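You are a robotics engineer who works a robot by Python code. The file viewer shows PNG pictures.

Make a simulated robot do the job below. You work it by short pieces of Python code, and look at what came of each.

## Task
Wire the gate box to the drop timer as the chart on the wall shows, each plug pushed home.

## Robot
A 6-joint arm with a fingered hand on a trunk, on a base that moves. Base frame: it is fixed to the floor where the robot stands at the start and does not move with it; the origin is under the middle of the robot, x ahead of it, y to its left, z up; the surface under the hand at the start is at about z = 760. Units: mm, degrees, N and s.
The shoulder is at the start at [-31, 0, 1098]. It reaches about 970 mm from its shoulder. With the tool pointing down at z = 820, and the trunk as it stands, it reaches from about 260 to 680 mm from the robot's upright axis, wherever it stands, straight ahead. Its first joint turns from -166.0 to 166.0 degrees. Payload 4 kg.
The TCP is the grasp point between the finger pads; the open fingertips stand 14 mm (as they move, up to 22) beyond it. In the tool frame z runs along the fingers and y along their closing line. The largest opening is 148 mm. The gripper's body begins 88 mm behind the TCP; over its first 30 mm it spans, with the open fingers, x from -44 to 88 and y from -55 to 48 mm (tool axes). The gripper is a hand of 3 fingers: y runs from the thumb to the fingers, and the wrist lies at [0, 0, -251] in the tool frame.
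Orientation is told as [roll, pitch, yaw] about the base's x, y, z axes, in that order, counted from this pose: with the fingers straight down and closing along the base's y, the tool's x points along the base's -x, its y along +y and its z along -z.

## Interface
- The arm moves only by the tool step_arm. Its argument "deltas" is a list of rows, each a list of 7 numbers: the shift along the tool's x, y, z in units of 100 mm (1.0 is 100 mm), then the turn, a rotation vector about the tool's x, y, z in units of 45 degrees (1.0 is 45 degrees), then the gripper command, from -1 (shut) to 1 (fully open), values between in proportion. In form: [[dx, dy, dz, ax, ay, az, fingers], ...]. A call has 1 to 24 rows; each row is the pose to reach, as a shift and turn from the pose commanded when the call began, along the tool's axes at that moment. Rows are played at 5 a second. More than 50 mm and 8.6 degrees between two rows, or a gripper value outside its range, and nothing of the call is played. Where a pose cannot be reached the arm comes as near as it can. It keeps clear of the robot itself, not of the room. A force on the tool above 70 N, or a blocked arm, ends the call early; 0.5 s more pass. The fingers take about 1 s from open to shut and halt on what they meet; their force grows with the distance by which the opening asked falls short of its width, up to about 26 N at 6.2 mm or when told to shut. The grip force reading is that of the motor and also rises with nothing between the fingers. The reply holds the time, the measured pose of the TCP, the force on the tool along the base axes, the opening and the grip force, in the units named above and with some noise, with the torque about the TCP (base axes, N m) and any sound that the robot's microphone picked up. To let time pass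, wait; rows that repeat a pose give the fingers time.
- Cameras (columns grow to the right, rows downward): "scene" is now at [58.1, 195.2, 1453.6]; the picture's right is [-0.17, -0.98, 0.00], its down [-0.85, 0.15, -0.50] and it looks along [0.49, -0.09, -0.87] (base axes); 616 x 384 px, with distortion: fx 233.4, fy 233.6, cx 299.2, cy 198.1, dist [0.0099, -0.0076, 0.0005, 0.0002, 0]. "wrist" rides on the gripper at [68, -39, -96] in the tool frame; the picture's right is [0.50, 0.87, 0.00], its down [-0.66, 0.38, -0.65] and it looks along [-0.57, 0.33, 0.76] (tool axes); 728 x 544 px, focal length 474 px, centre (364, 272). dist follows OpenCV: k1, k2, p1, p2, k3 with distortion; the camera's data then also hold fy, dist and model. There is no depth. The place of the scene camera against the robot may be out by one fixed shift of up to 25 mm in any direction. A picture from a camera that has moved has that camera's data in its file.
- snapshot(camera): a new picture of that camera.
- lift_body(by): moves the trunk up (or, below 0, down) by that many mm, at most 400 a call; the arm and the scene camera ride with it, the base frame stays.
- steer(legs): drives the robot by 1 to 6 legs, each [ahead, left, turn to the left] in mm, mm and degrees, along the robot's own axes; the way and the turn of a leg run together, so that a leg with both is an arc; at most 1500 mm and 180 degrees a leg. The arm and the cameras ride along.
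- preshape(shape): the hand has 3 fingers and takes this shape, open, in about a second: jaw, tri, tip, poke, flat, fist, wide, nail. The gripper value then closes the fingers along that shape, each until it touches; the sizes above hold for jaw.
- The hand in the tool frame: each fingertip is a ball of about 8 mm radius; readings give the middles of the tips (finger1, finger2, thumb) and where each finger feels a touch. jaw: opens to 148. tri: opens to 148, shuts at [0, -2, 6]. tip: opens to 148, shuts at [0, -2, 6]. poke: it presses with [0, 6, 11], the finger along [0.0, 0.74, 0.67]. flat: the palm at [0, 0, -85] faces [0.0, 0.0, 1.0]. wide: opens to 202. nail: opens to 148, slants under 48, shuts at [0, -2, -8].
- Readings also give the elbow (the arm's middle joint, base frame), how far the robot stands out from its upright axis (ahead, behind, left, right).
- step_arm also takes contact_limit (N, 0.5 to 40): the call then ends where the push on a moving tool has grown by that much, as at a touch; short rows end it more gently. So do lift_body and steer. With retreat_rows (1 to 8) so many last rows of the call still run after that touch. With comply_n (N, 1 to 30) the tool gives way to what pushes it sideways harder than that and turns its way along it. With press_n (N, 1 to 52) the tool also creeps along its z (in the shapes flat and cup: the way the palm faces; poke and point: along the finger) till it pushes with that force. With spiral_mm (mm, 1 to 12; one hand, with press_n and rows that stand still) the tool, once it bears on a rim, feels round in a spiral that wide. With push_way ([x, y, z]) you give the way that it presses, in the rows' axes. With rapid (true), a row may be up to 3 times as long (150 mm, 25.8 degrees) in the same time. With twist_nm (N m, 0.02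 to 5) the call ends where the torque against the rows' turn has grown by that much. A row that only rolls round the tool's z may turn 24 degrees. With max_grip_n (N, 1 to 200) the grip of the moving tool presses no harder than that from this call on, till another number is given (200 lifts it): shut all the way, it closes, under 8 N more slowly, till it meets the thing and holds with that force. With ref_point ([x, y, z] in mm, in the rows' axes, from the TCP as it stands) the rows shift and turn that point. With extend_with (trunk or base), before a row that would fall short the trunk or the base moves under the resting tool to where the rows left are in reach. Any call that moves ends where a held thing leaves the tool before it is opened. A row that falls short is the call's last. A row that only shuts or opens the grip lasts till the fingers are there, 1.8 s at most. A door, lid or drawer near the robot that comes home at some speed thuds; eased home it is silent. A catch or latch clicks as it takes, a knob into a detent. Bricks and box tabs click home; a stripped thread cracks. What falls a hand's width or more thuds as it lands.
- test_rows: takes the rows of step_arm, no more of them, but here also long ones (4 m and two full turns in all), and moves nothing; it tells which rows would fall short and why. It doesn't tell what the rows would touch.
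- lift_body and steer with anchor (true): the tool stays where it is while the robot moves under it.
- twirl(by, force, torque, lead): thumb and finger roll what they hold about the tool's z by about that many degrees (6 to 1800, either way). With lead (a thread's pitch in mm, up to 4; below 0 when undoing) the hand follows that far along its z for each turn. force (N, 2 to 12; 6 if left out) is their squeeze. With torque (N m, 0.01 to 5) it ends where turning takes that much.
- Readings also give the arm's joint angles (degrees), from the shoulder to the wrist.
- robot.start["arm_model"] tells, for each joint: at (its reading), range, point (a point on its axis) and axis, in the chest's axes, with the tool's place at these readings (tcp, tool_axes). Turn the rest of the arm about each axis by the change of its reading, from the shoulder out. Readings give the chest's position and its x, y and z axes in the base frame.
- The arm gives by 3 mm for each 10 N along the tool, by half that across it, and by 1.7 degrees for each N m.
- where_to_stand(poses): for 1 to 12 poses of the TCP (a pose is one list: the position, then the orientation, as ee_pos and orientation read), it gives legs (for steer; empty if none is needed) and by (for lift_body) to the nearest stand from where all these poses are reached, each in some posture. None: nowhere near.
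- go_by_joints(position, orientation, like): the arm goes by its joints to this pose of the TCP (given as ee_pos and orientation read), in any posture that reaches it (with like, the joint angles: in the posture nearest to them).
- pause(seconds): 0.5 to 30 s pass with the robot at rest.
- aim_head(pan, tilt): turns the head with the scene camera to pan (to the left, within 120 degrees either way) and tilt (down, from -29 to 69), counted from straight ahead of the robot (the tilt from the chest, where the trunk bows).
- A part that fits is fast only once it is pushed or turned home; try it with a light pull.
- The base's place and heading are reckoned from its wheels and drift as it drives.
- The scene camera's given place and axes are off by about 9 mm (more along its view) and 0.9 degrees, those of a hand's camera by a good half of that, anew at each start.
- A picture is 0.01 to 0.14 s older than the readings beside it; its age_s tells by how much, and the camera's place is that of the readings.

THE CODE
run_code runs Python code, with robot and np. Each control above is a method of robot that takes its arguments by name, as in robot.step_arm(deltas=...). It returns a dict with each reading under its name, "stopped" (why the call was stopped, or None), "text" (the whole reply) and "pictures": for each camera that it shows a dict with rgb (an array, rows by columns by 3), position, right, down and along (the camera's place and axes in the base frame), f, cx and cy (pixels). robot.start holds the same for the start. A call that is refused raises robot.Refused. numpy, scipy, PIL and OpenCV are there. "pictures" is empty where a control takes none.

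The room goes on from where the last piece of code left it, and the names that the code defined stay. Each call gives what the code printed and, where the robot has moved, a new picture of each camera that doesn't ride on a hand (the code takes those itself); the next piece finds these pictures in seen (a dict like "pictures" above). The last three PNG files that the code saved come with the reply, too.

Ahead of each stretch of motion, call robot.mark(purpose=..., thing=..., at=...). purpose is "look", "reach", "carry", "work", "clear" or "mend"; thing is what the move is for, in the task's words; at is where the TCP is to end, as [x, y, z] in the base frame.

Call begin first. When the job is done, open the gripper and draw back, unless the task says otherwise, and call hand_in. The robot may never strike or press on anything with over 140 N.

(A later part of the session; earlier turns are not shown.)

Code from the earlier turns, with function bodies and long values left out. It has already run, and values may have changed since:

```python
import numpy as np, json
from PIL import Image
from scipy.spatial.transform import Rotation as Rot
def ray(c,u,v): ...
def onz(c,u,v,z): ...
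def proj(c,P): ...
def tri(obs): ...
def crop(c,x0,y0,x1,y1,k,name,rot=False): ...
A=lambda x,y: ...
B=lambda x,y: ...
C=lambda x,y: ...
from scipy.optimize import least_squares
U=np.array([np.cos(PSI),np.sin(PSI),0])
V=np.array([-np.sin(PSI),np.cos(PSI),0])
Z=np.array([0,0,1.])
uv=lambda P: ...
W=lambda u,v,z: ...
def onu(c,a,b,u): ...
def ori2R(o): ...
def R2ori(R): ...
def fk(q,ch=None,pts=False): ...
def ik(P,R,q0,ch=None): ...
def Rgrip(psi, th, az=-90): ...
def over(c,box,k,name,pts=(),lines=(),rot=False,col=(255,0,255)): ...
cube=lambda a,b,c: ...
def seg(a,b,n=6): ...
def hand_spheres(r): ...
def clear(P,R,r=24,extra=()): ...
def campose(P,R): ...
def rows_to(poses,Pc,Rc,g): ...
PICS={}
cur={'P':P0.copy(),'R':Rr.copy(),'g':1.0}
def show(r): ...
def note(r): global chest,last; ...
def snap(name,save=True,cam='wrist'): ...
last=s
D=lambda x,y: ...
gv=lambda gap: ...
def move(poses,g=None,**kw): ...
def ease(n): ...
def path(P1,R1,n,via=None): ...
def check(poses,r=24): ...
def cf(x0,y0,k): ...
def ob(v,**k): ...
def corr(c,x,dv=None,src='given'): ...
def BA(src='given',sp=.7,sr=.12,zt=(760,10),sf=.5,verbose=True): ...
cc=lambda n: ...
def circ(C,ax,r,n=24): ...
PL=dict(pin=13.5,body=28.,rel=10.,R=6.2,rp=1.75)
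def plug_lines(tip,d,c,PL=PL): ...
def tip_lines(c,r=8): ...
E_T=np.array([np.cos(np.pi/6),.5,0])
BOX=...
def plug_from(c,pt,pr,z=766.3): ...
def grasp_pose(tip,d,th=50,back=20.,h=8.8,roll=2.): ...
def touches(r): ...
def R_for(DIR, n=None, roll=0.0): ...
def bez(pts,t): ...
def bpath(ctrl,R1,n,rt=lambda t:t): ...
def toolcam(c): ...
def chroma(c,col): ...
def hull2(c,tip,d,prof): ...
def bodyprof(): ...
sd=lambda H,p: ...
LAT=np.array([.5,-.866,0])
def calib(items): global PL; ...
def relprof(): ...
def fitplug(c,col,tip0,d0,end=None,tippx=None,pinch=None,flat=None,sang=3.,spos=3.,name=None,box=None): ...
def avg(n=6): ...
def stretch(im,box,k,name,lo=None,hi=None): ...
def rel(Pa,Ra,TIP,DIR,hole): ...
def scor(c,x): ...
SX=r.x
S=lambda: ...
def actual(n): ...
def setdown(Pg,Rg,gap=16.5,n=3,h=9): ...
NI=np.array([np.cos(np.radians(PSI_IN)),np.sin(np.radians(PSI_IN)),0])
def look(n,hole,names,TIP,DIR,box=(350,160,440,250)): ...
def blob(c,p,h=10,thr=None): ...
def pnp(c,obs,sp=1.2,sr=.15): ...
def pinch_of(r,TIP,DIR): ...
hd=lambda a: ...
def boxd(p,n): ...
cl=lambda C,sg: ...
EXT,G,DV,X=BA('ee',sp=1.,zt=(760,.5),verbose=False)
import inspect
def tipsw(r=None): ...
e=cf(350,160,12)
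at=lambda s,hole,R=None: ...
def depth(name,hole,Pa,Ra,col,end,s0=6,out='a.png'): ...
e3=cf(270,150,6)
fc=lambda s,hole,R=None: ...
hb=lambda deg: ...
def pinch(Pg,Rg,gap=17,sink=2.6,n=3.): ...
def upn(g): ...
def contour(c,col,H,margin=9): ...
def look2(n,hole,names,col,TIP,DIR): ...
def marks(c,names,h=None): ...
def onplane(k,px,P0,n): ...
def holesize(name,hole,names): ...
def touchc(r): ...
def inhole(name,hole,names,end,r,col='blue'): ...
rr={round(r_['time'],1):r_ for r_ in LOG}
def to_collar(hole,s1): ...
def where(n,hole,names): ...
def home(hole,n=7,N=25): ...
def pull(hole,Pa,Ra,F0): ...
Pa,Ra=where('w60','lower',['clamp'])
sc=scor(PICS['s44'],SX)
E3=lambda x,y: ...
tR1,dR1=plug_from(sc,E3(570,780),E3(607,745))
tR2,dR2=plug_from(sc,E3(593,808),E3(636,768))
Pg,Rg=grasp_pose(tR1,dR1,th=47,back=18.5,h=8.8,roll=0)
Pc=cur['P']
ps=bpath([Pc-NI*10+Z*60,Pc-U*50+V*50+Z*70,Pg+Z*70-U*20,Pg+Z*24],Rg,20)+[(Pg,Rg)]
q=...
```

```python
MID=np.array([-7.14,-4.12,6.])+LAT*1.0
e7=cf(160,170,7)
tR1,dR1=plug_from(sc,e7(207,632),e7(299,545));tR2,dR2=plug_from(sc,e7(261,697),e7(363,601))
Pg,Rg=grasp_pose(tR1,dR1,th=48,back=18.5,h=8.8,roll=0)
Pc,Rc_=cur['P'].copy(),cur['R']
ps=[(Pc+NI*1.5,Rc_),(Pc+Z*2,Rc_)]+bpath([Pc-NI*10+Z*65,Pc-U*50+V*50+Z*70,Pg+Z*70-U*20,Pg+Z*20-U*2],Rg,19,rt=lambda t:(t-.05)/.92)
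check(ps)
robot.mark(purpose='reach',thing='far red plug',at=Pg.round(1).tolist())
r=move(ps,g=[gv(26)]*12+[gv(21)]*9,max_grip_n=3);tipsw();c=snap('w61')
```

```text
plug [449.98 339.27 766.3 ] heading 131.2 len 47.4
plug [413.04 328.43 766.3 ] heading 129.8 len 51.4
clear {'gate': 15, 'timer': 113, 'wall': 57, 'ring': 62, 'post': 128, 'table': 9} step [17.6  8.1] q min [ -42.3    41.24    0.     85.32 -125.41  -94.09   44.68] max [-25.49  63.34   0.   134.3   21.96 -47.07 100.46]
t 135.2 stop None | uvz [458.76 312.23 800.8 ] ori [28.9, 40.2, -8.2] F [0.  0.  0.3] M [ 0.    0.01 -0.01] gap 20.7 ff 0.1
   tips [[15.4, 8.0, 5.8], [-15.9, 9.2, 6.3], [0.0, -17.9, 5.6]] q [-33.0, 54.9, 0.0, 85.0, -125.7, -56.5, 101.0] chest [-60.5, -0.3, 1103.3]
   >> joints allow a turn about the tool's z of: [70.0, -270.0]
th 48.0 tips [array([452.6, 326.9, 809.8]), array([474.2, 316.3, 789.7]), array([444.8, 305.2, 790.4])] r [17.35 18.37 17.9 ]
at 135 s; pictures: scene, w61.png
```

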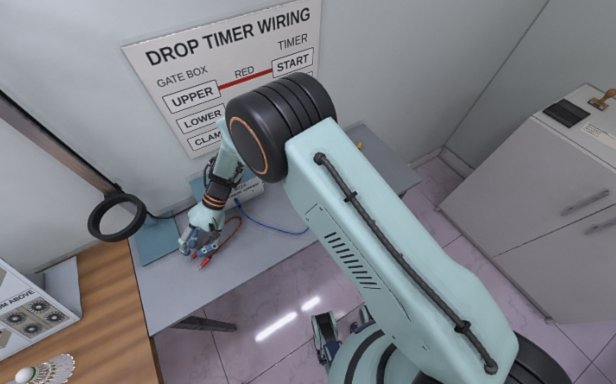

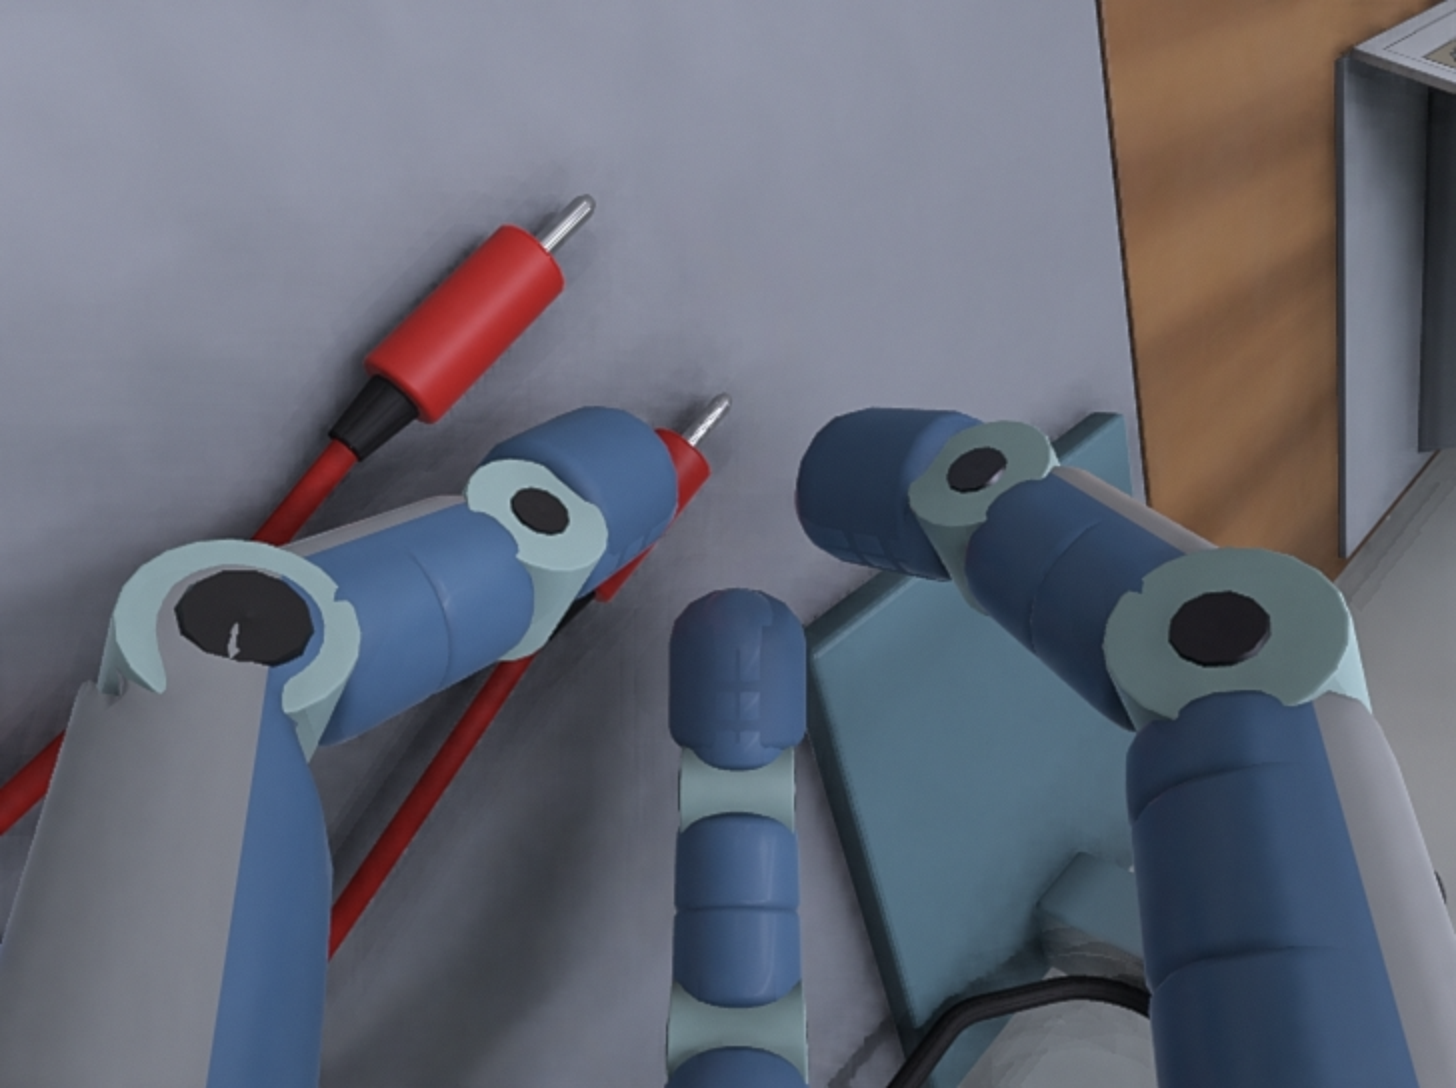

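```python
c=PICS['w61'];print(c['ee'][0]-cur['P'])
Pa,Ra=(c['ee'][0]-Z*.6+cur['P'])/2,c['ee'][1]
k=corr(dict(c,ee=(Pa,Ra)),EXT,None,'ee')
t0,d0=plug_from(k,D(589,201),D(344,446))
tR2,dR2=fitplug(k,'red',t0,d0,tippx=D(589,201),end=D(344,446),flat=766.1,name='a.png')
t0=onz(k,*D(726,399),766.1);d0=t0-onz(k,*D(548,636),765.8);d0[2]=0;d0/=np.linalg.norm(d0)
tR1,dR1=fitplug(k,'red',t0+d0*.6,d0,tippx=D(726,399),flat=766.1,name='b.png')
hdg=lambda d:round(np.degrees(np.arctan2(d[1],d[0])),1)
print(uv(tR1),hdg(dR1),uv(tR2),hdg(dR2))
```

```text
[-0.06 -0.28  1.86]
plug [410.88 328.83 766.3 ] heading 131.9 len 49.3
fit n 294 rms 0.3 mean 0.43 dx [-0.05  0.2  -0.19 -0.11  0.04]
fit n 123 rms 0.36 mean 0.05 dx [-1.51 -0.83  0.    2.97 -0.62]
[446.57 343.54 766.1 ] 132.1 [410.55 329.79 766.1 ] 132.0
at 135 s; pictures: a.png, b.png
```

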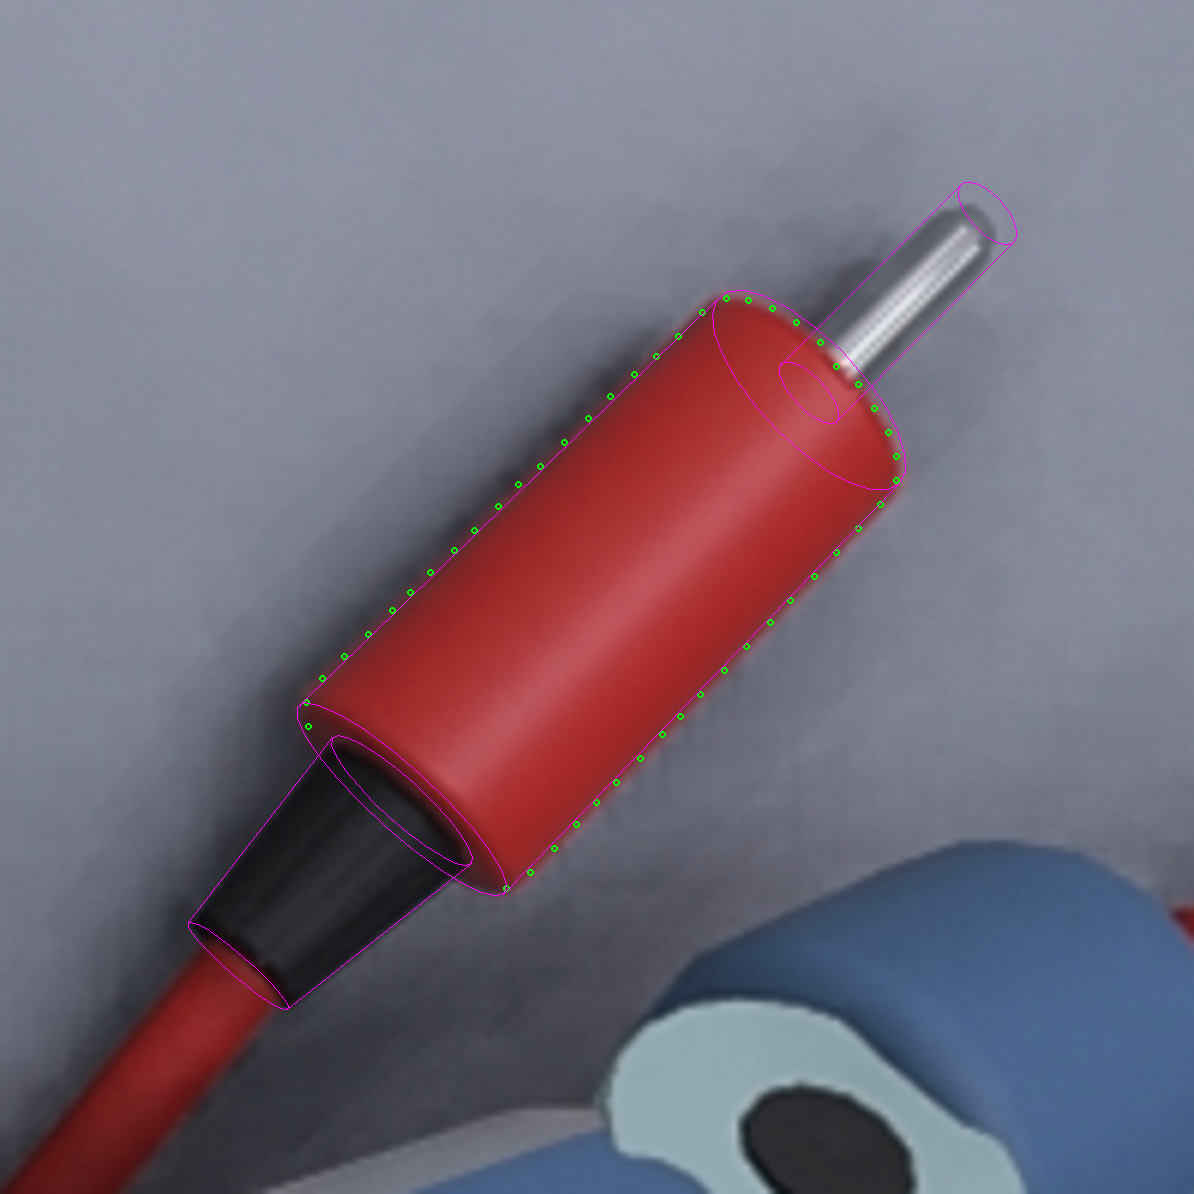

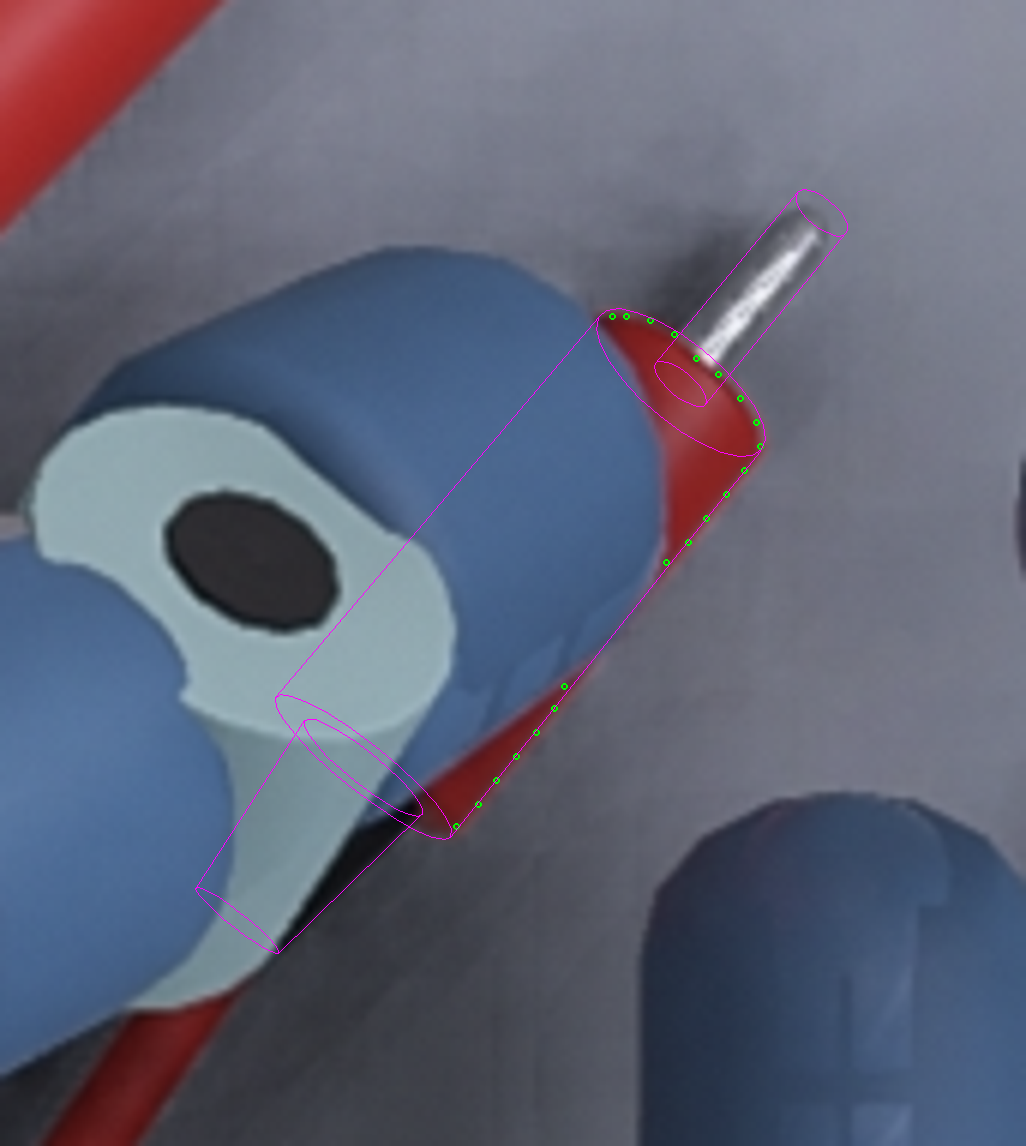

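```python
cur.update(P=Pa,R=Ra)
Pg,Rg=grasp_pose(tR1,dR1,th=48,back=18.5,h=8.8,roll=0);print('shift',uv(Pg)-uv(Pa))
robot.mark(purpose='reach',thing='far red plug',at=Pg.round(1).tolist())
def pinch(Pg,Rg,gap=17.5,sink=2.6,n=3.,pre=(14,9.5)):
    r=move([(Pg+Z*dz,Rg) for dz in tuple(pre)+(5.5,2.5,.5,-1,-2.5,-4)],g=gv(gap),contact_limit=2.5);cur['R']=Rg;tipsw()
    P=cur['P'].copy()
    r=move([(P-Z*sink*.7,Rg),(P-Z*sink,Rg),(P-Z*sink,Rg)],g=gv(10),max_grip_n=n);tipsw();return r
r=pinch(Pg,Rg,pre=(16,10.5));c=snap('w62')
```

```text
shift [ -0.28   2.87 -20.63]
t 137.3 stop stopped in row 8: the force on the tool changed by as much as was asked; the commanded pose now lies on the row's line, as far along as the tool got | uvz [458.88 315.61 780.  ] ori [29.0, 40.2, -7.1] F [ 0.45 -0.5   0.5 ] M [ 0.05 -0.02  0.01] gap 19.3 ff 0.0
   tips [[14.5, 8.3, 6.1], [-14.1, 8.7, 5.7], [-0.3, -15.6, 4.9]] q [-33.1, 57.9, 0.0, 82.8, -125.8, -56.4, 99.9] chest [-60.6, -0.3, 1103.2]
   >> touch: [-, -, [-4.7, -17.9, 13.6]]
   >> joints allow a turn about the tool's z of: [70.0, -270.0]
   >> stopped in row 8: the force on the tool changed by as much as was asked; the commanded pose now lies on the row's line, as far along as the tool got
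th 48.1 tips [array([453.2, 330.2, 788.4]), array([472.8, 319.9, 770.3]), array([447. , 309.2, 770.8])] r [16.71 16.57 15.6 ]
  touch th [-1.   3.  -9.5]
t 138.2 stop None | uvz [458.04 315.08 776.9 ] ori [29.0, 40.3, -7.1] F [-0.63 -1.36  2.3 ] M [ 0.    0.06 -0.01] gap 18.0 ff 3.0
   tips [[9.2, 5.9, 4.2], [-11.8, 6.8, 4.2], [-0.4, -13.8, 3.6]] q [-33.1, 58.1, 0.0, 82.7, -125.8, -56.4, 99.8] chest [-60.7, -0.5, 1103.3]
   >> touch: [-, [-9.8, 1.6, 6.1], [-4.7, -12.6, 11.2]]
   >> joints allow a turn about the tool's z of: [70.0, -270.0]
th 48.2 tips [array([454.8, 325. , 782.2]), array([469.5, 318. , 769. ]), array([447.8, 308.8, 769.1])] r [10.93 13.62 13.81]
  touch f2 [-5.4 -1.2 -1.9]
  touch th [ 1.7  4.5 -7.4]
at 138 s; pictures: scene, w62.png
```

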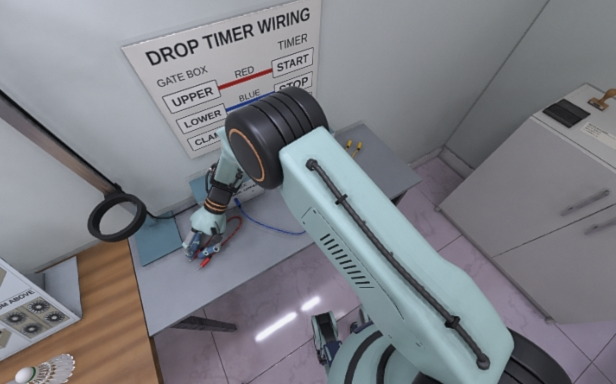

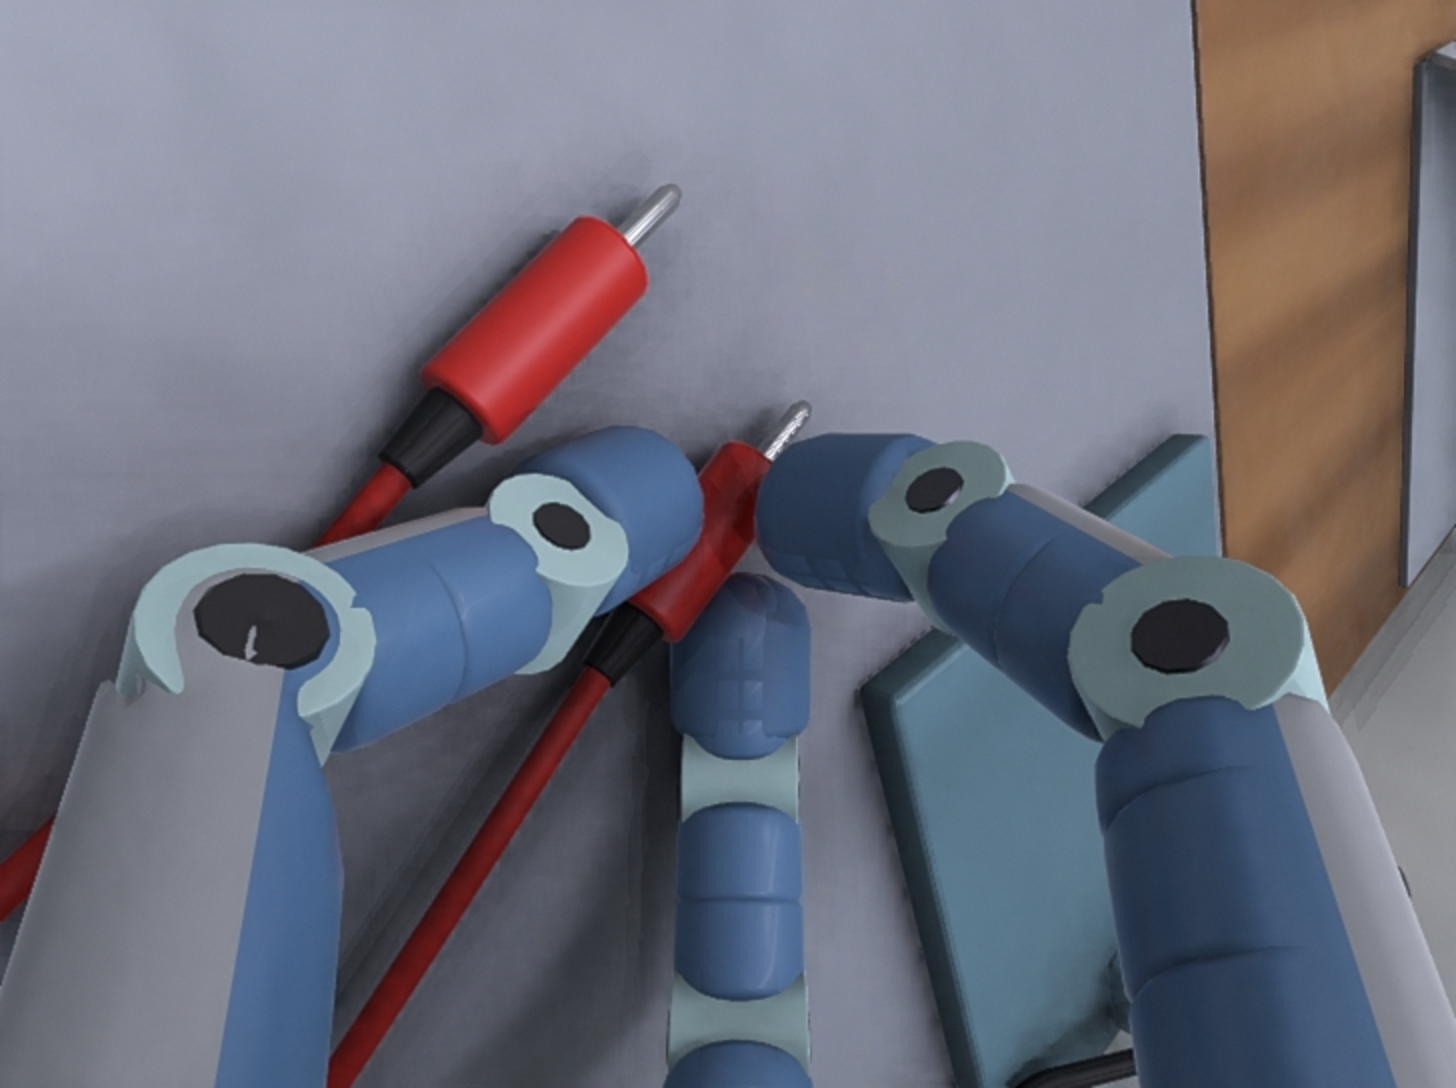

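```python
c=PICS['w62'];Pa,Ra=c['ee'][0]-Z*.3,c['ee'][1]
k=corr(dict(c,ee=(Pa,Ra)),EXT,None,'ee')
t0,d0=plug_from(k,D(676,189),D(396,474));tR2b,dR2b=fitplug(k,'red',t0,d0,tippx=D(676,189),end=D(396,474),flat=766.1)
t0,d0=plug_from(k,D(805,405),D(599,675));tR1b,dR1b=fitplug(k,'red',t0,d0,tippx=D(805,405),end=D(599,675),flat=766.1)
print(uv(tR1b),hdg(dR1b),uv(tR2b),hdg(dR2b))
TIP=Ra.T@(tR1b-Pa);DIR=Ra.T@dR1b;Qt,p_=pinch_of(last,TIP,DIR);print(TIP,DIR,Qt,p_,Qt@LAT)
def hop(tS,dS,Pa,Ra,thing,pitch=8):
    n=dS*np.cos(np.radians(pitch))+Z*np.sin(np.radians(pitch));R1=R_for(DIR,n)
    QF=tS-dS*27;QF[2]=766+12+7.5;P1=QF-R1@Qt
    cur.update(P=Pa-Z*.6,R=Ra);Pc=cur['P'].copy()
    ps=bpath([Pc+Z*20,Pc+Z*22+(P1-Pc)*np.array([.3,.3,0]),P1],R1,8,rt=lambda t:(t-.2)/.8)
    robot.mark(purpose='carry',thing=thing,at=P1.round(1).tolist())
    r=move(ps);tipsw();return r
r=hop(tR2b,dR2b,Pa,Ra,'red plug, onto its partner to seat the grip');c=snap('w63')
```

```text
plug [410.48 328.87 766.3 ] heading 132.3 len 49.7
fit n 338 rms 0.33 mean 0.33 dx [-0.05  0.13 -0.19  0.09 -0.  ]
plug [444.02 341.23 766.3 ] heading 133.9 len 48.9
fit n 143 rms 0.47 mean -0.04 dx [ 0.02  0.25 -0.2  -0.19  0.06]
[443.62 342.37 766.09] 134.0 [410.29 329.65 766.1 ] 132.2
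[12.7   3.21 29.86] [0.59 0.3  0.74] [-6.62 -6.69  5.62] 32.53943728158865 2.488858247979695
t 140.3 stop None | uvz [424.48 305.79 796.9 ] ori [38.5, 45.0, -2.7] F [ 0.06 -0.13  0.2 ] M [-0.   -0.04  0.01] gap 15.3 ff 3.2
   tips [[9.2, 5.9, 4.2], [-11.8, 5.9, 5.9], [-0.1, -13.8, 4.8]] q [-30.3, 55.2, 0.0, 93.2, -115.2, -59.2, 86.7] chest [-60.5, -0.3, 1103.3]
   >> touch: [-, [-10.2, 0.3, 6.8], [-4.1, -9.6, 6.5]]
   >> joints allow a turn about the tool's z of: [80.0, -260.0]
th 56.4 tips [array([421.7, 314.9, 803.7]), array([434.8, 310.3, 787.9]), array([413.4, 302.1, 788.1])] r [10.93 13.19 13.8 ]
  touch f2 [-5.3 -1.9 -1.8]
  touch th [ 5.2  2.5 -1.9]
at 140 s; pictures: scene, w63.png
```

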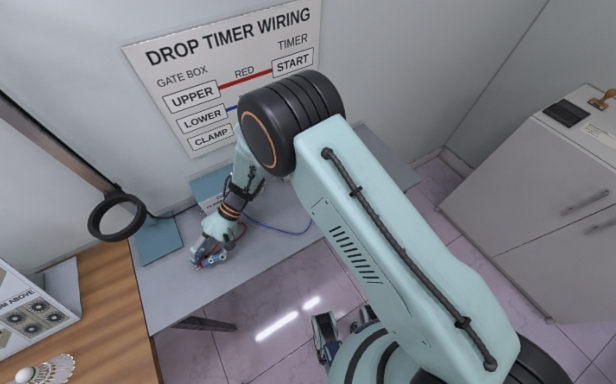

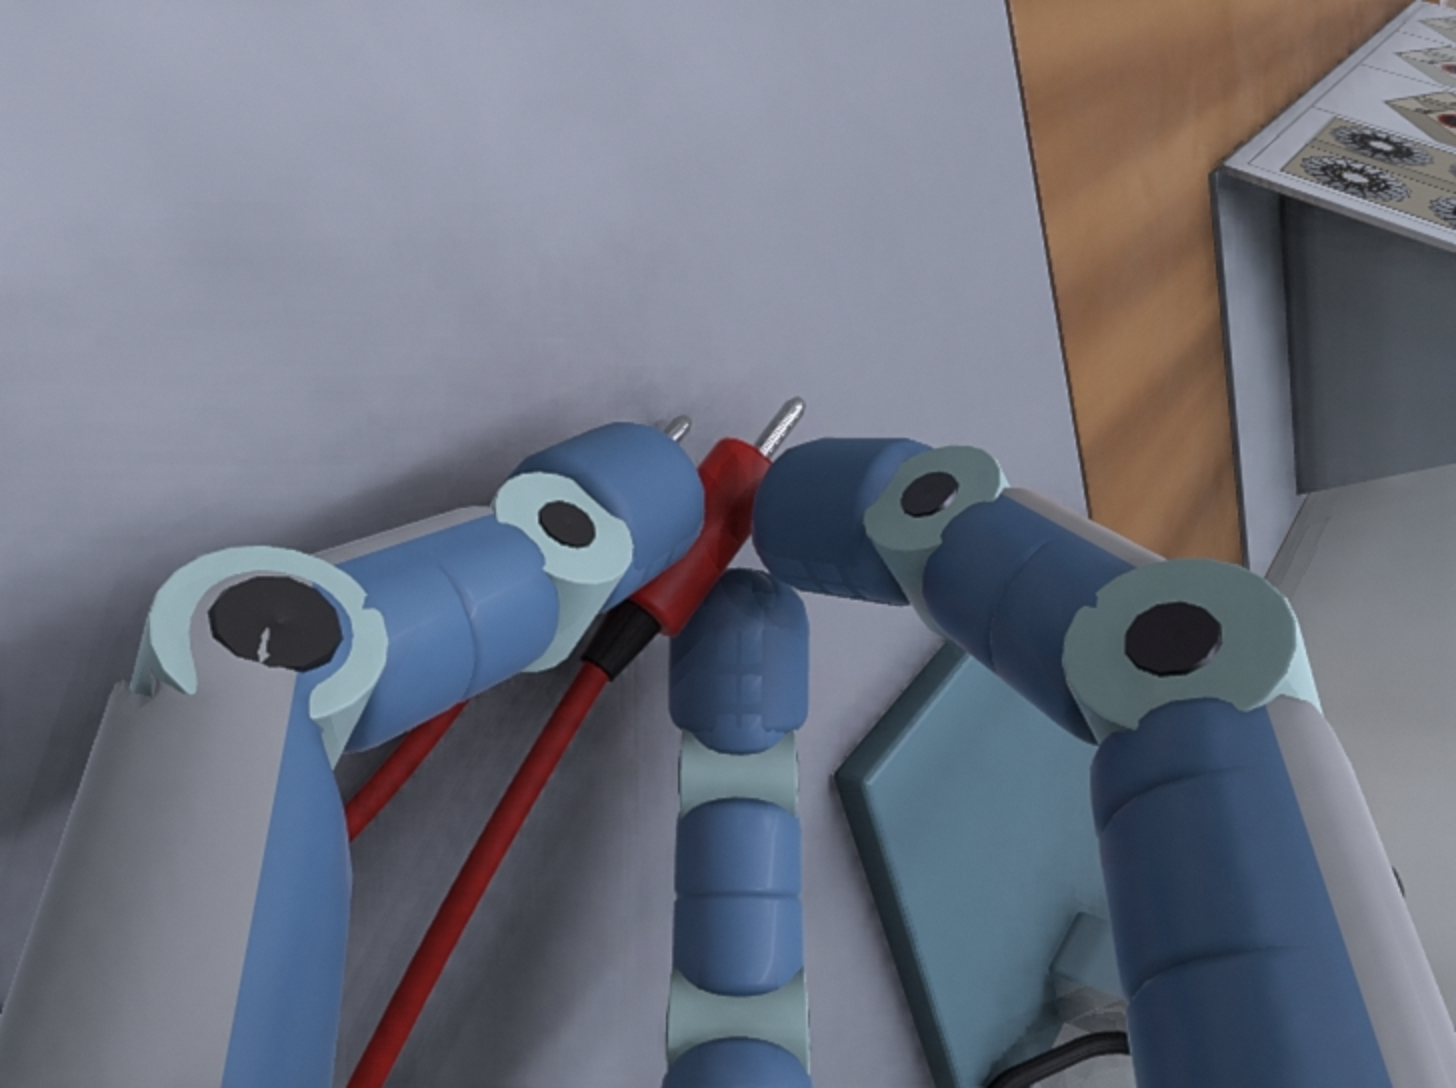

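```python
c=PICS['w63'];print(c['ee'][0]-cur['P']);Pa,Ra=(c['ee'][0]-Z*.5+cur['P'])/2,c['ee'][1]
k=corr(dict(c,ee=(Pa,Ra)),EXT,None,'ee')
ts=onz(k,*D(684,421),766.1);cs=onz(k,*D(440,725),764.8);ds=ts-cs;ds[2]=0;ds/=np.linalg.norm(ds);lf=np.cross(Z,dR2b)
Q0=Pa+Ra@Qt
print('tip',uv(ts),uv(tR2b),'cord heading',hdg(ds),'tip shift left',(ts-tR2b)@lf,'cord left',(cs-tR2b)@lf,'pinch left of old axis',(Q0-tR2b)@lf,'station',(Q0-tR2b)@dR2b,'z',Q0[2])
k2=corr(dict(PICS['w62'],ee=(PICS['w62']['ee'][0]-Z*.3,PICS['w62']['ee'][1])),EXT,None,'ee');print('cord left before',(onz(k2,*D(365,510),764.8)-tR2b)@lf)
```

```text
[2.21 1.1  0.67]
tip [411.23 331.81 766.1 ] [410.29 329.65 766.1 ] cord heading 128.1 tip shift left -1.6621142709102152 cord left 2.6739121932521996 pinch left of old axis -1.2189448150947018 station -27.30689303539939 z 785.5789255210307
cord left before -0.8299729736049652
at 140 s; pictures: none, as the robot has not moved
```

```python
def seat(Pa,Ra,dS,left,thing,yaw=0.,dth=10,dzs=(3,6,8.5,11,13,15,16.5,17.5)):
    cur.update(P=Pa,R=Ra);Q0=Pa+Ra@Qt;lf=np.cross(Z,dS);ps=[]
    for i,dz in enumerate(dzs):
        f_=min(1,(i+1)/2);R=Rot.from_rotvec(Z*np.radians(yaw)*f_).as_matrix()@Rot.from_rotvec(-lf*np.radians(dth*min(1,max(i-1,0)/4))).as_matrix()@Ra
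        ps.append((Q0+lf*left*f_-Z*dz-R@Qt,R))
    robot.mark(purpose='work',thing=thing,at=ps[-1][0].round(1).tolist())
    r=move(ps,contact_limit=9);tipsw();return r
r=seat(Pa,Ra,dR2b,1.1,'seat the red plug between the three fingers',yaw=-1.5);c=snap('w64')
```

```text
t 142.7 stop stopped in row 8: the force on the tool changed by as much as was asked; the commanded pose now lies on the row's line, as far along as the tool got | uvz [423.24 302.84 783.3 ] ori [49.8, 51.2, 4.5] F [-1.25 -1.02  3.6 ] M [-0.03  0.04 -0.03] gap 15.2 ff 3.1
   tips [[9.3, 5.3, 3.9], [-11.8, 5.9, 5.9], [0.4, -13.0, 5.2]] q [-27.5, 61.8, 0.0, 89.3, -110.6, -68.0, 81.7] chest [-60.1, 0.3, 1101.9]
   >> touch: [[2.5, 1.8, 6.9], [-7.4, 2.0, 3.8], [-3.9, -10.4, 4.7]]
   >> joints allow a turn about the tool's z of: [90.0, -250.0]
   >> stopped in row 8: the force on the tool changed by as much as was asked; the commanded pose now lies on the row's line, as far along as the tool got
th 66.1 tips [array([420.6, 310.3, 791.5]), array([433.2, 308.6, 774.5]), array([411.8, 301.6, 775.3])] r [10.7  13.19 13.01]
  touch f1 [ 0.7 -0.2 -8.2]
  touch f2 [-5.  -2.8  2.4]
  touch th [ 4.7 -0.  -1.9]
at 143 s; pictures: scene, w64.png
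```

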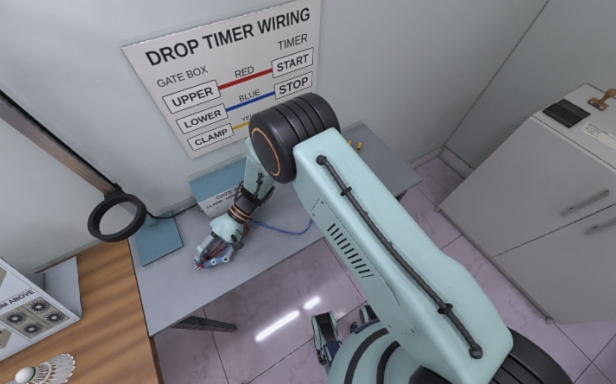

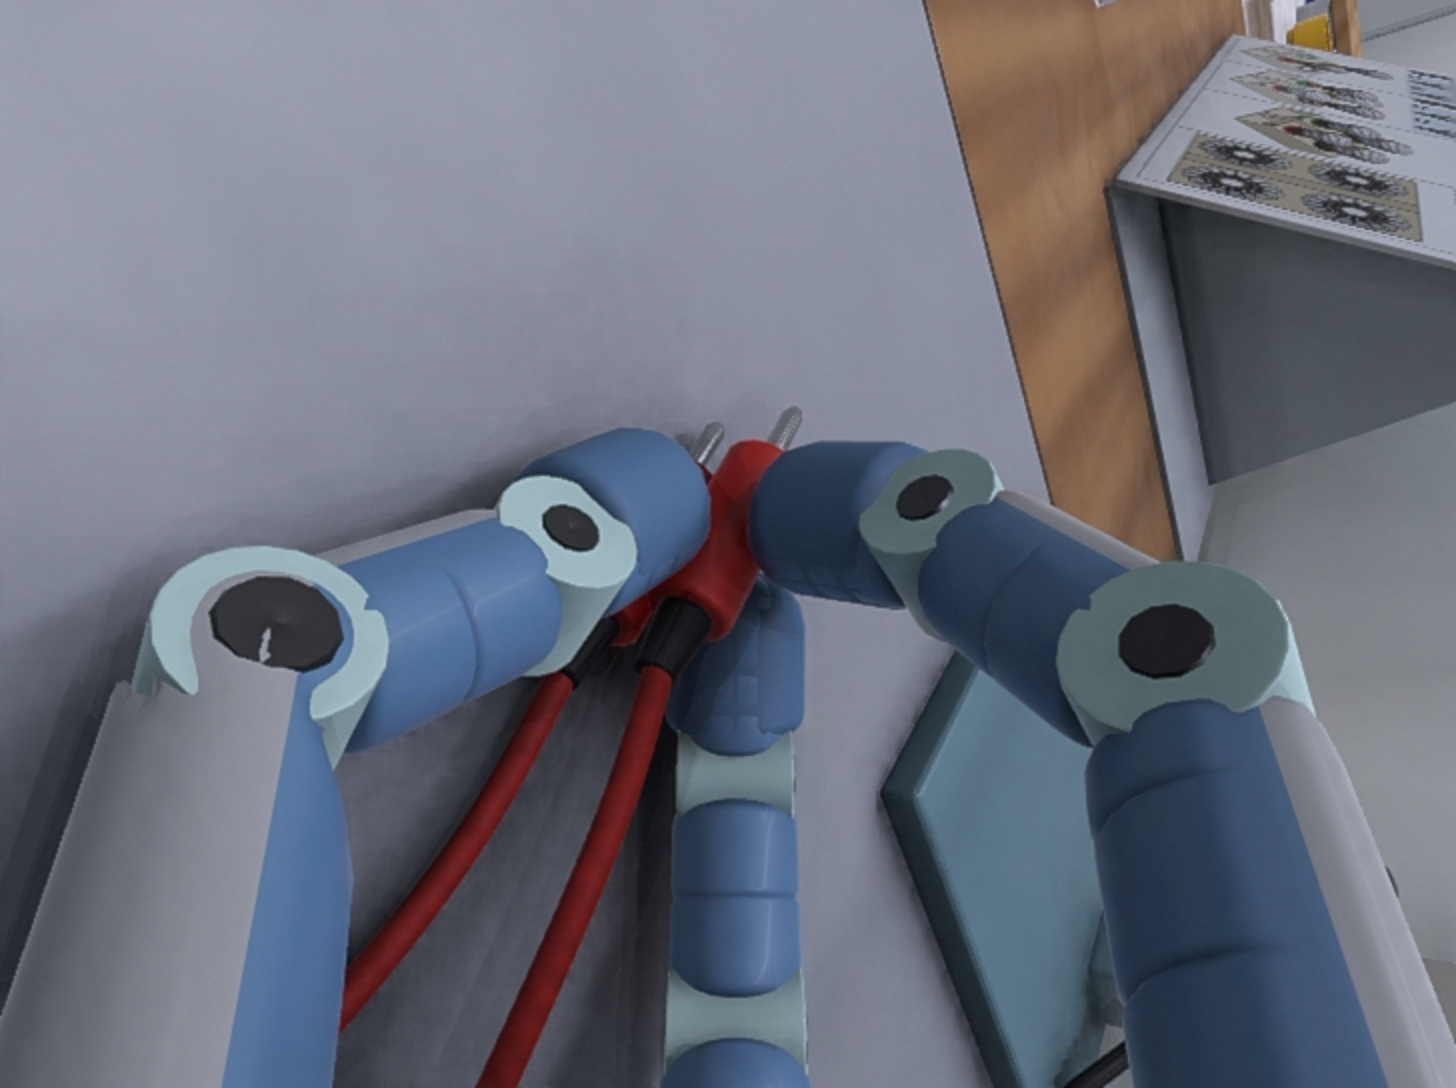

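```python
PL0=dict(PL)
def fitin(c,col,tip0,d0,end,tippx,r=None,sc=1.035,lat=-.2,name=None):
    r=last if r is None else r;tc=touchc(r);kt=toolcam(c);cp_=kt['position']
    T1,D1=fitplug(kt,col,tip0,d0,end=end,tippx=tippx,sang=8,spos=6,name=name);D1/=np.linalg.norm(D1)
    out=[]
    def res(s):
        T=cp_+(T1-cp_)*s;q=T-D1*((T-tc)@D1);return T,(q-tc)@LAT,(q-tc)@E_T,(T-tc)@D1
    f=lambda s:[(s[0]-sc)/.015,(res(s[0])[1]-lat)/.7,(res(s[0])[2]+2.5)/1.2]
    s=least_squares(f,[sc]).x[0];T,l_,e_,p_=res(s);print('scale',round(s,3),'LAT',round(l_,2),'E',round(e_,2),'pinch',round(p_,1),'TIP',T,'DIR',D1,'tc',tc);return T,D1
for nm,tm,end,tp,names,hole,t0_,d0_ in [('w35',71.8,e3(408,1137),cf(360,170,14)(462,484),['dot','dash2','dash3','dash4'],'stop',[7.4,3.7,34.4],[.28,.2,.94]),
   ('w53',104.5,e3(425,1215),e(447,708),['clamp','lower'],'lower',[3.7,3.3,31.9],[.21,.17,.96]),
   ('w55',106.6,e3(427,1215),e(445,686),['clamp'],'lower',[3.7,3.3,31.9],[.21,.17,.96]),
   ('w52',103.4,e3(437,1205),e(495,668),['clamp','lower'],'lower',[5.3,3.9,32],[.23,.17,.96])]:
    c=PICS[nm];d0_=np.array(d0_)/np.linalg.norm(d0_);T_,D_=fitin(c,'blue',np.array(t0_),d0_,end,tp,r=rr[tm]);P_,R_=pnp(c,marks(c,names));rel(P_,R_,T_,D_,hole)
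```

```text
fit n 154 rms 0.55 mean 0.04 dx [-0.08  0.19  0.    0.75  0.72]
scale 1.025 LAT -0.55 E -2.35 pinch 34.1 TIP [ 6.12  4.66 37.46] DIR [0.29 0.19 0.94] tc [-1.53 -1.01  4.67]
pnp ['dot', 'dash2', 'dash3', 'dash4'] dx [-0.62 -1.25 -0.47  0.06  0.01 -0.03] res px 0.12
tip-hole (along,left,up) [ 0.23 -0.84 -0.92] yaw 1.1 pitch 0.7
fit n 131 rms 0.46 mean 0.03 dx [ 0.16  0.09 -0.08  0.24 -0.29]
scale 1.029 LAT -0.44 E -2.34 pinch 30.9 TIP [ 1.71  4.64 35.36] DIR [0.2  0.17 0.96] tc [-2.38  0.25  4.9 ]
pnp ['clamp', 'lower'] dx [-1.11 -0.9   0.1  -0.01 -0.   -0.  ] res px 0.08
tip-hole (along,left,up) [-0.59 -1.48 -3.31] yaw -0.6 pitch -1.2
fit n 138 rms 0.52 mean 0.05 dx [ 0.64 -0.07 -0.36  0.6   0.33]
scale 1.034 LAT -0.44 E -1.83 pinch 32.1 TIP [ 2.17  4.44 35.66] DIR [0.21 0.16 0.96] tc [-2.89 -0.14  4.27]
pnp ['clamp'] dx [-0.48 -1.68 -1.51 -0.03  0.01  0.  ] res px 0.05
tip-hole (along,left,up) [-1.26 -2.56 -0.86] yaw -0.1 pitch -0.9
fit n 135 rms 0.39 mean -0.0 dx [-0.24  0.01  0.22 -0.09  0.37]
scale 1.028 LAT -0.44 E -2.44 pinch 31.6 TIP [ 3.42  5.24 35.54] DIR [0.24 0.17 0.96] tc [-1.7   0.71  4.6 ]
pnp ['clamp', 'lower'] dx [-1.23 -0.97 -0.36  0.02  0.01 -0.01] res px 0.12
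tip-hole (along,left,up) [-0.7  -1.47 -3.55] yaw 4.2 pitch -0.5
at 143 s; pictures: none, as the robot has not moved
```

```python
Qc=np.array([-3.5,-.8,5.5])
R1=Rgrip(20.95+2,72,30);P1=X['start']-NI*46-R1@Qc+Z*1
Pc=cur['P'].copy();Rc_=cur['R']
ps=[(Pc,Rc_)]*2+bpath([Pc+Z*90,W(440,270,940),W(450,60,900),P1+Z*25-U*25+V*30,P1],R1,22,rt=lambda t:(t-.08)/.72)
q=np.array(last['joint angles'])
for P,R in ps[2:]:
    q,_=ik(P,R,q);_,_,J=fk(q,pts=True)
    print(uv(P+R@Qc).round(0),hdg(R[:,2]),q.round(0),clear(P,R,14,[(p,60) for p in seg(J[3],J[5])]))
check(ps,14)
```

```text
[423. 306. 790.] 127.9 [ -28.   60.    0.   91. -111.  -68.   82.] {'gate': 13, 'timer': 61, 'wall': 91, 'ring': 104, 'post': 166, 'table': 16}
[424. 305. 804.] 127.9 [ -28.   58.    0.   92. -111.  -68.   83.] {'gate': 20, 'timer': 60, 'wall': 90, 'ring': 94, 'post': 166, 'table': 30}
[425. 303. 818.] 125.6 [ -27.   55.    0.   95. -109.  -68.   82.] {'gate': 36, 'timer': 62, 'wall': 98, 'ring': 86, 'post': 170, 'table': 44}
[426. 298. 833.] 119.6 [ -26.   52.    0.  101. -103.  -65.   79.] {'gate': 61, 'timer': 72, 'wall': 120, 'ring': 81, 'post': 177, 'table': 59}
[429. 290. 847.] 113.0 [-26.  49.   0. 107. -96. -64.  76.] {'gate': 74, 'timer': 87, 'wall': 145, 'ring': 81, 'post': 183, 'table': 73}
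[431. 278. 861.] 106.0 [-24.  45.   0. 113. -88. -63.  72.] {'gate': 78, 'timer': 107, 'wall': 167, 'ring': 83, 'post': 189, 'table': 86}
[434. 262. 872.] 98.5 [-23.  43.   0. 119. -80. -62.  68.] {'gate': 82, 'timer': 130, 'wall': 171, 'ring': 87, 'post': 198, 'table': 97}
[438. 241. 880.] 90.7 [-21.  40.   0. 125. -72. -63.  63.] {'gate': 88, 'timer': 154, 'wall': 175, 'ring': 99, 'post': 210, 'table': 106}
[442. 216. 885.] 82.7 [-20.  39.   0. 130. -64. -65.  59.] {'gate': 93, 'timer': 167, 'wall': 179, 'ring': 119, 'post': 224, 'table': 111}
[446. 187. 887.] 74.5 [-18.  38.   0. 134. -56. -68.  55.] {'gate': 92, 'timer': 161, 'wall': 178, 'ring': 145, 'post': 243, 'table': 112}
[451. 155. 885.] 66.2 [-16.  39.   0. 137. -49. -71.  53.] {'gate': 88, 'timer': 149, 'wall': 175, 'ring': 175, 'post': 265, 'table': 110}
[456. 122. 880.] 57.9 [-14.  40.   0. 140. -42. -75.  51.] {'gate': 84, 'timer': 130, 'wall': 171, 'ring': 208, 'post': 291, 'table': 105}
[462.  90. 872.] 49.8 [-13.  42.   0. 141. -35. -79.  50.] {'gate': 79, 'timer': 116, 'wall': 168, 'ring': 240, 'post': 317, 'table': 97}
[467.  59. 863.] 41.8 [-12.  44.   0. 142. -28. -83.  50.] {'gate': 74, 'timer': 98, 'wall': 162, 'ring': 254, 'post': 340, 'table': 87}
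[473.  31. 852.] 34.2 [-13.  47.   0. 141. -20. -87.  51.] {'gate': 69, 'timer': 79, 'wall': 156, 'ring': 262, 'post': 363, 'table': 77}
[478.   6. 841.] 26.9 [-14.  49.   0. 140. -12. -89.  54.] {'gate': 71, 'timer': 65, 'wall': 150, 'ring': 270, 'post': 373, 'table': 66}
[484. -14. 831.] 23.0 [-13.  51.   0. 138.  -9. -90.  55.] {'gate': 76, 'timer': 54, 'wall': 145, 'ring': 281, 'post': 379, 'table': 55}
[489. -30. 821.] 23.0 [-10.  52.   0. 136. -12. -89.  55.] {'gate': 82, 'timer': 48, 'wall': 140, 'ring': 296, 'post': 390, 'table': 46}
[494. -42. 813.] 23.0 [ -8.  54.   0. 134. -14. -88.  55.] {'gate': 88, 'timer': 43, 'wall': 135, 'ring': 308, 'post': 399, 'table': 37}
[498. -52. 806.] 23.0 [ -7.  55.   0. 133. -15. -87.  55.] {'gate': 92, 'timer': 38, 'wall': 130, 'ring': 317, 'post': 404, 'table': 31}
[502. -58. 801.] 23.0 [ -6.  55.   0. 131. -16. -87.  55.] {'gate': 96, 'timer': 34, 'wall': 126, 'ring': 323, 'post': 408, 'table': 26}
[506. -63. 797.] 23.0 [ -5.  56.   0. 130. -17. -86.  55.] {'gate': 98, 'timer': 31, 'wall': 123, 'ring': 328, 'post': 411, 'table': 22}
clear {'gate': 7, 'timer': 31, 'wall': 90, 'ring': 81, 'post': 166, 'table': 4} step [33.3  8.4] q min [ -27.61   38.3     0.     89.65 -110.93  -89.53   49.75] max [ -4.97  61.54   0.   141.57  -9.03 -62.42  82.87]
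at 143 s; pictures: none, as the robot has not moved
```

```python
robot.mark(purpose='carry',thing='red plug to the START socket',at=P1.round(1).tolist())
r=move(ps,g=-1,max_grip_n=13);tipsw();c=snap('w65');im=avg(8);stretch(im,(350,160,440,250),12,'a.png',50,150)
```

```text
t 148.8 stop None | uvz [499.5 -61.6 801.4] ori [56.8, 55.5, -95.5] F [-0.79  0.73 -0.1 ] M [-0.01  0.01 -0.02] gap 12.2 ff 9.4
   tips [[6.9, 4.0, 4.4], [-9.4, 7.0, 4.6], [0.4, -13.0, 5.2]] q [-5.0, 56.0, 0.0, 130.3, -16.8, -86.2, 54.8] chest [-59.9, 0.6, 1102.0]
   >> touch: [[1.3, 0.9, 5.9], [-6.9, 2.3, 4.6], [-1.0, -8.1, 5.0]]
   >> joints allow a turn about the tool's z of: [110.0, -220.0]
th 71.9 tips [array([506.2, -61.4, 807.6]), array([502.8, -72.3, 795.5]), array([502.2, -50. , 794. ])] r [ 7.98 11.72 13.01]
  touch f1 [-0.6 -0.1 -6.5]
  touch f2 [-0.2  5.3 -0.2]
  touch th [ 0.3 -4.9  1.2]
at 149 s; pictures: scene, w65.png, a.png
```

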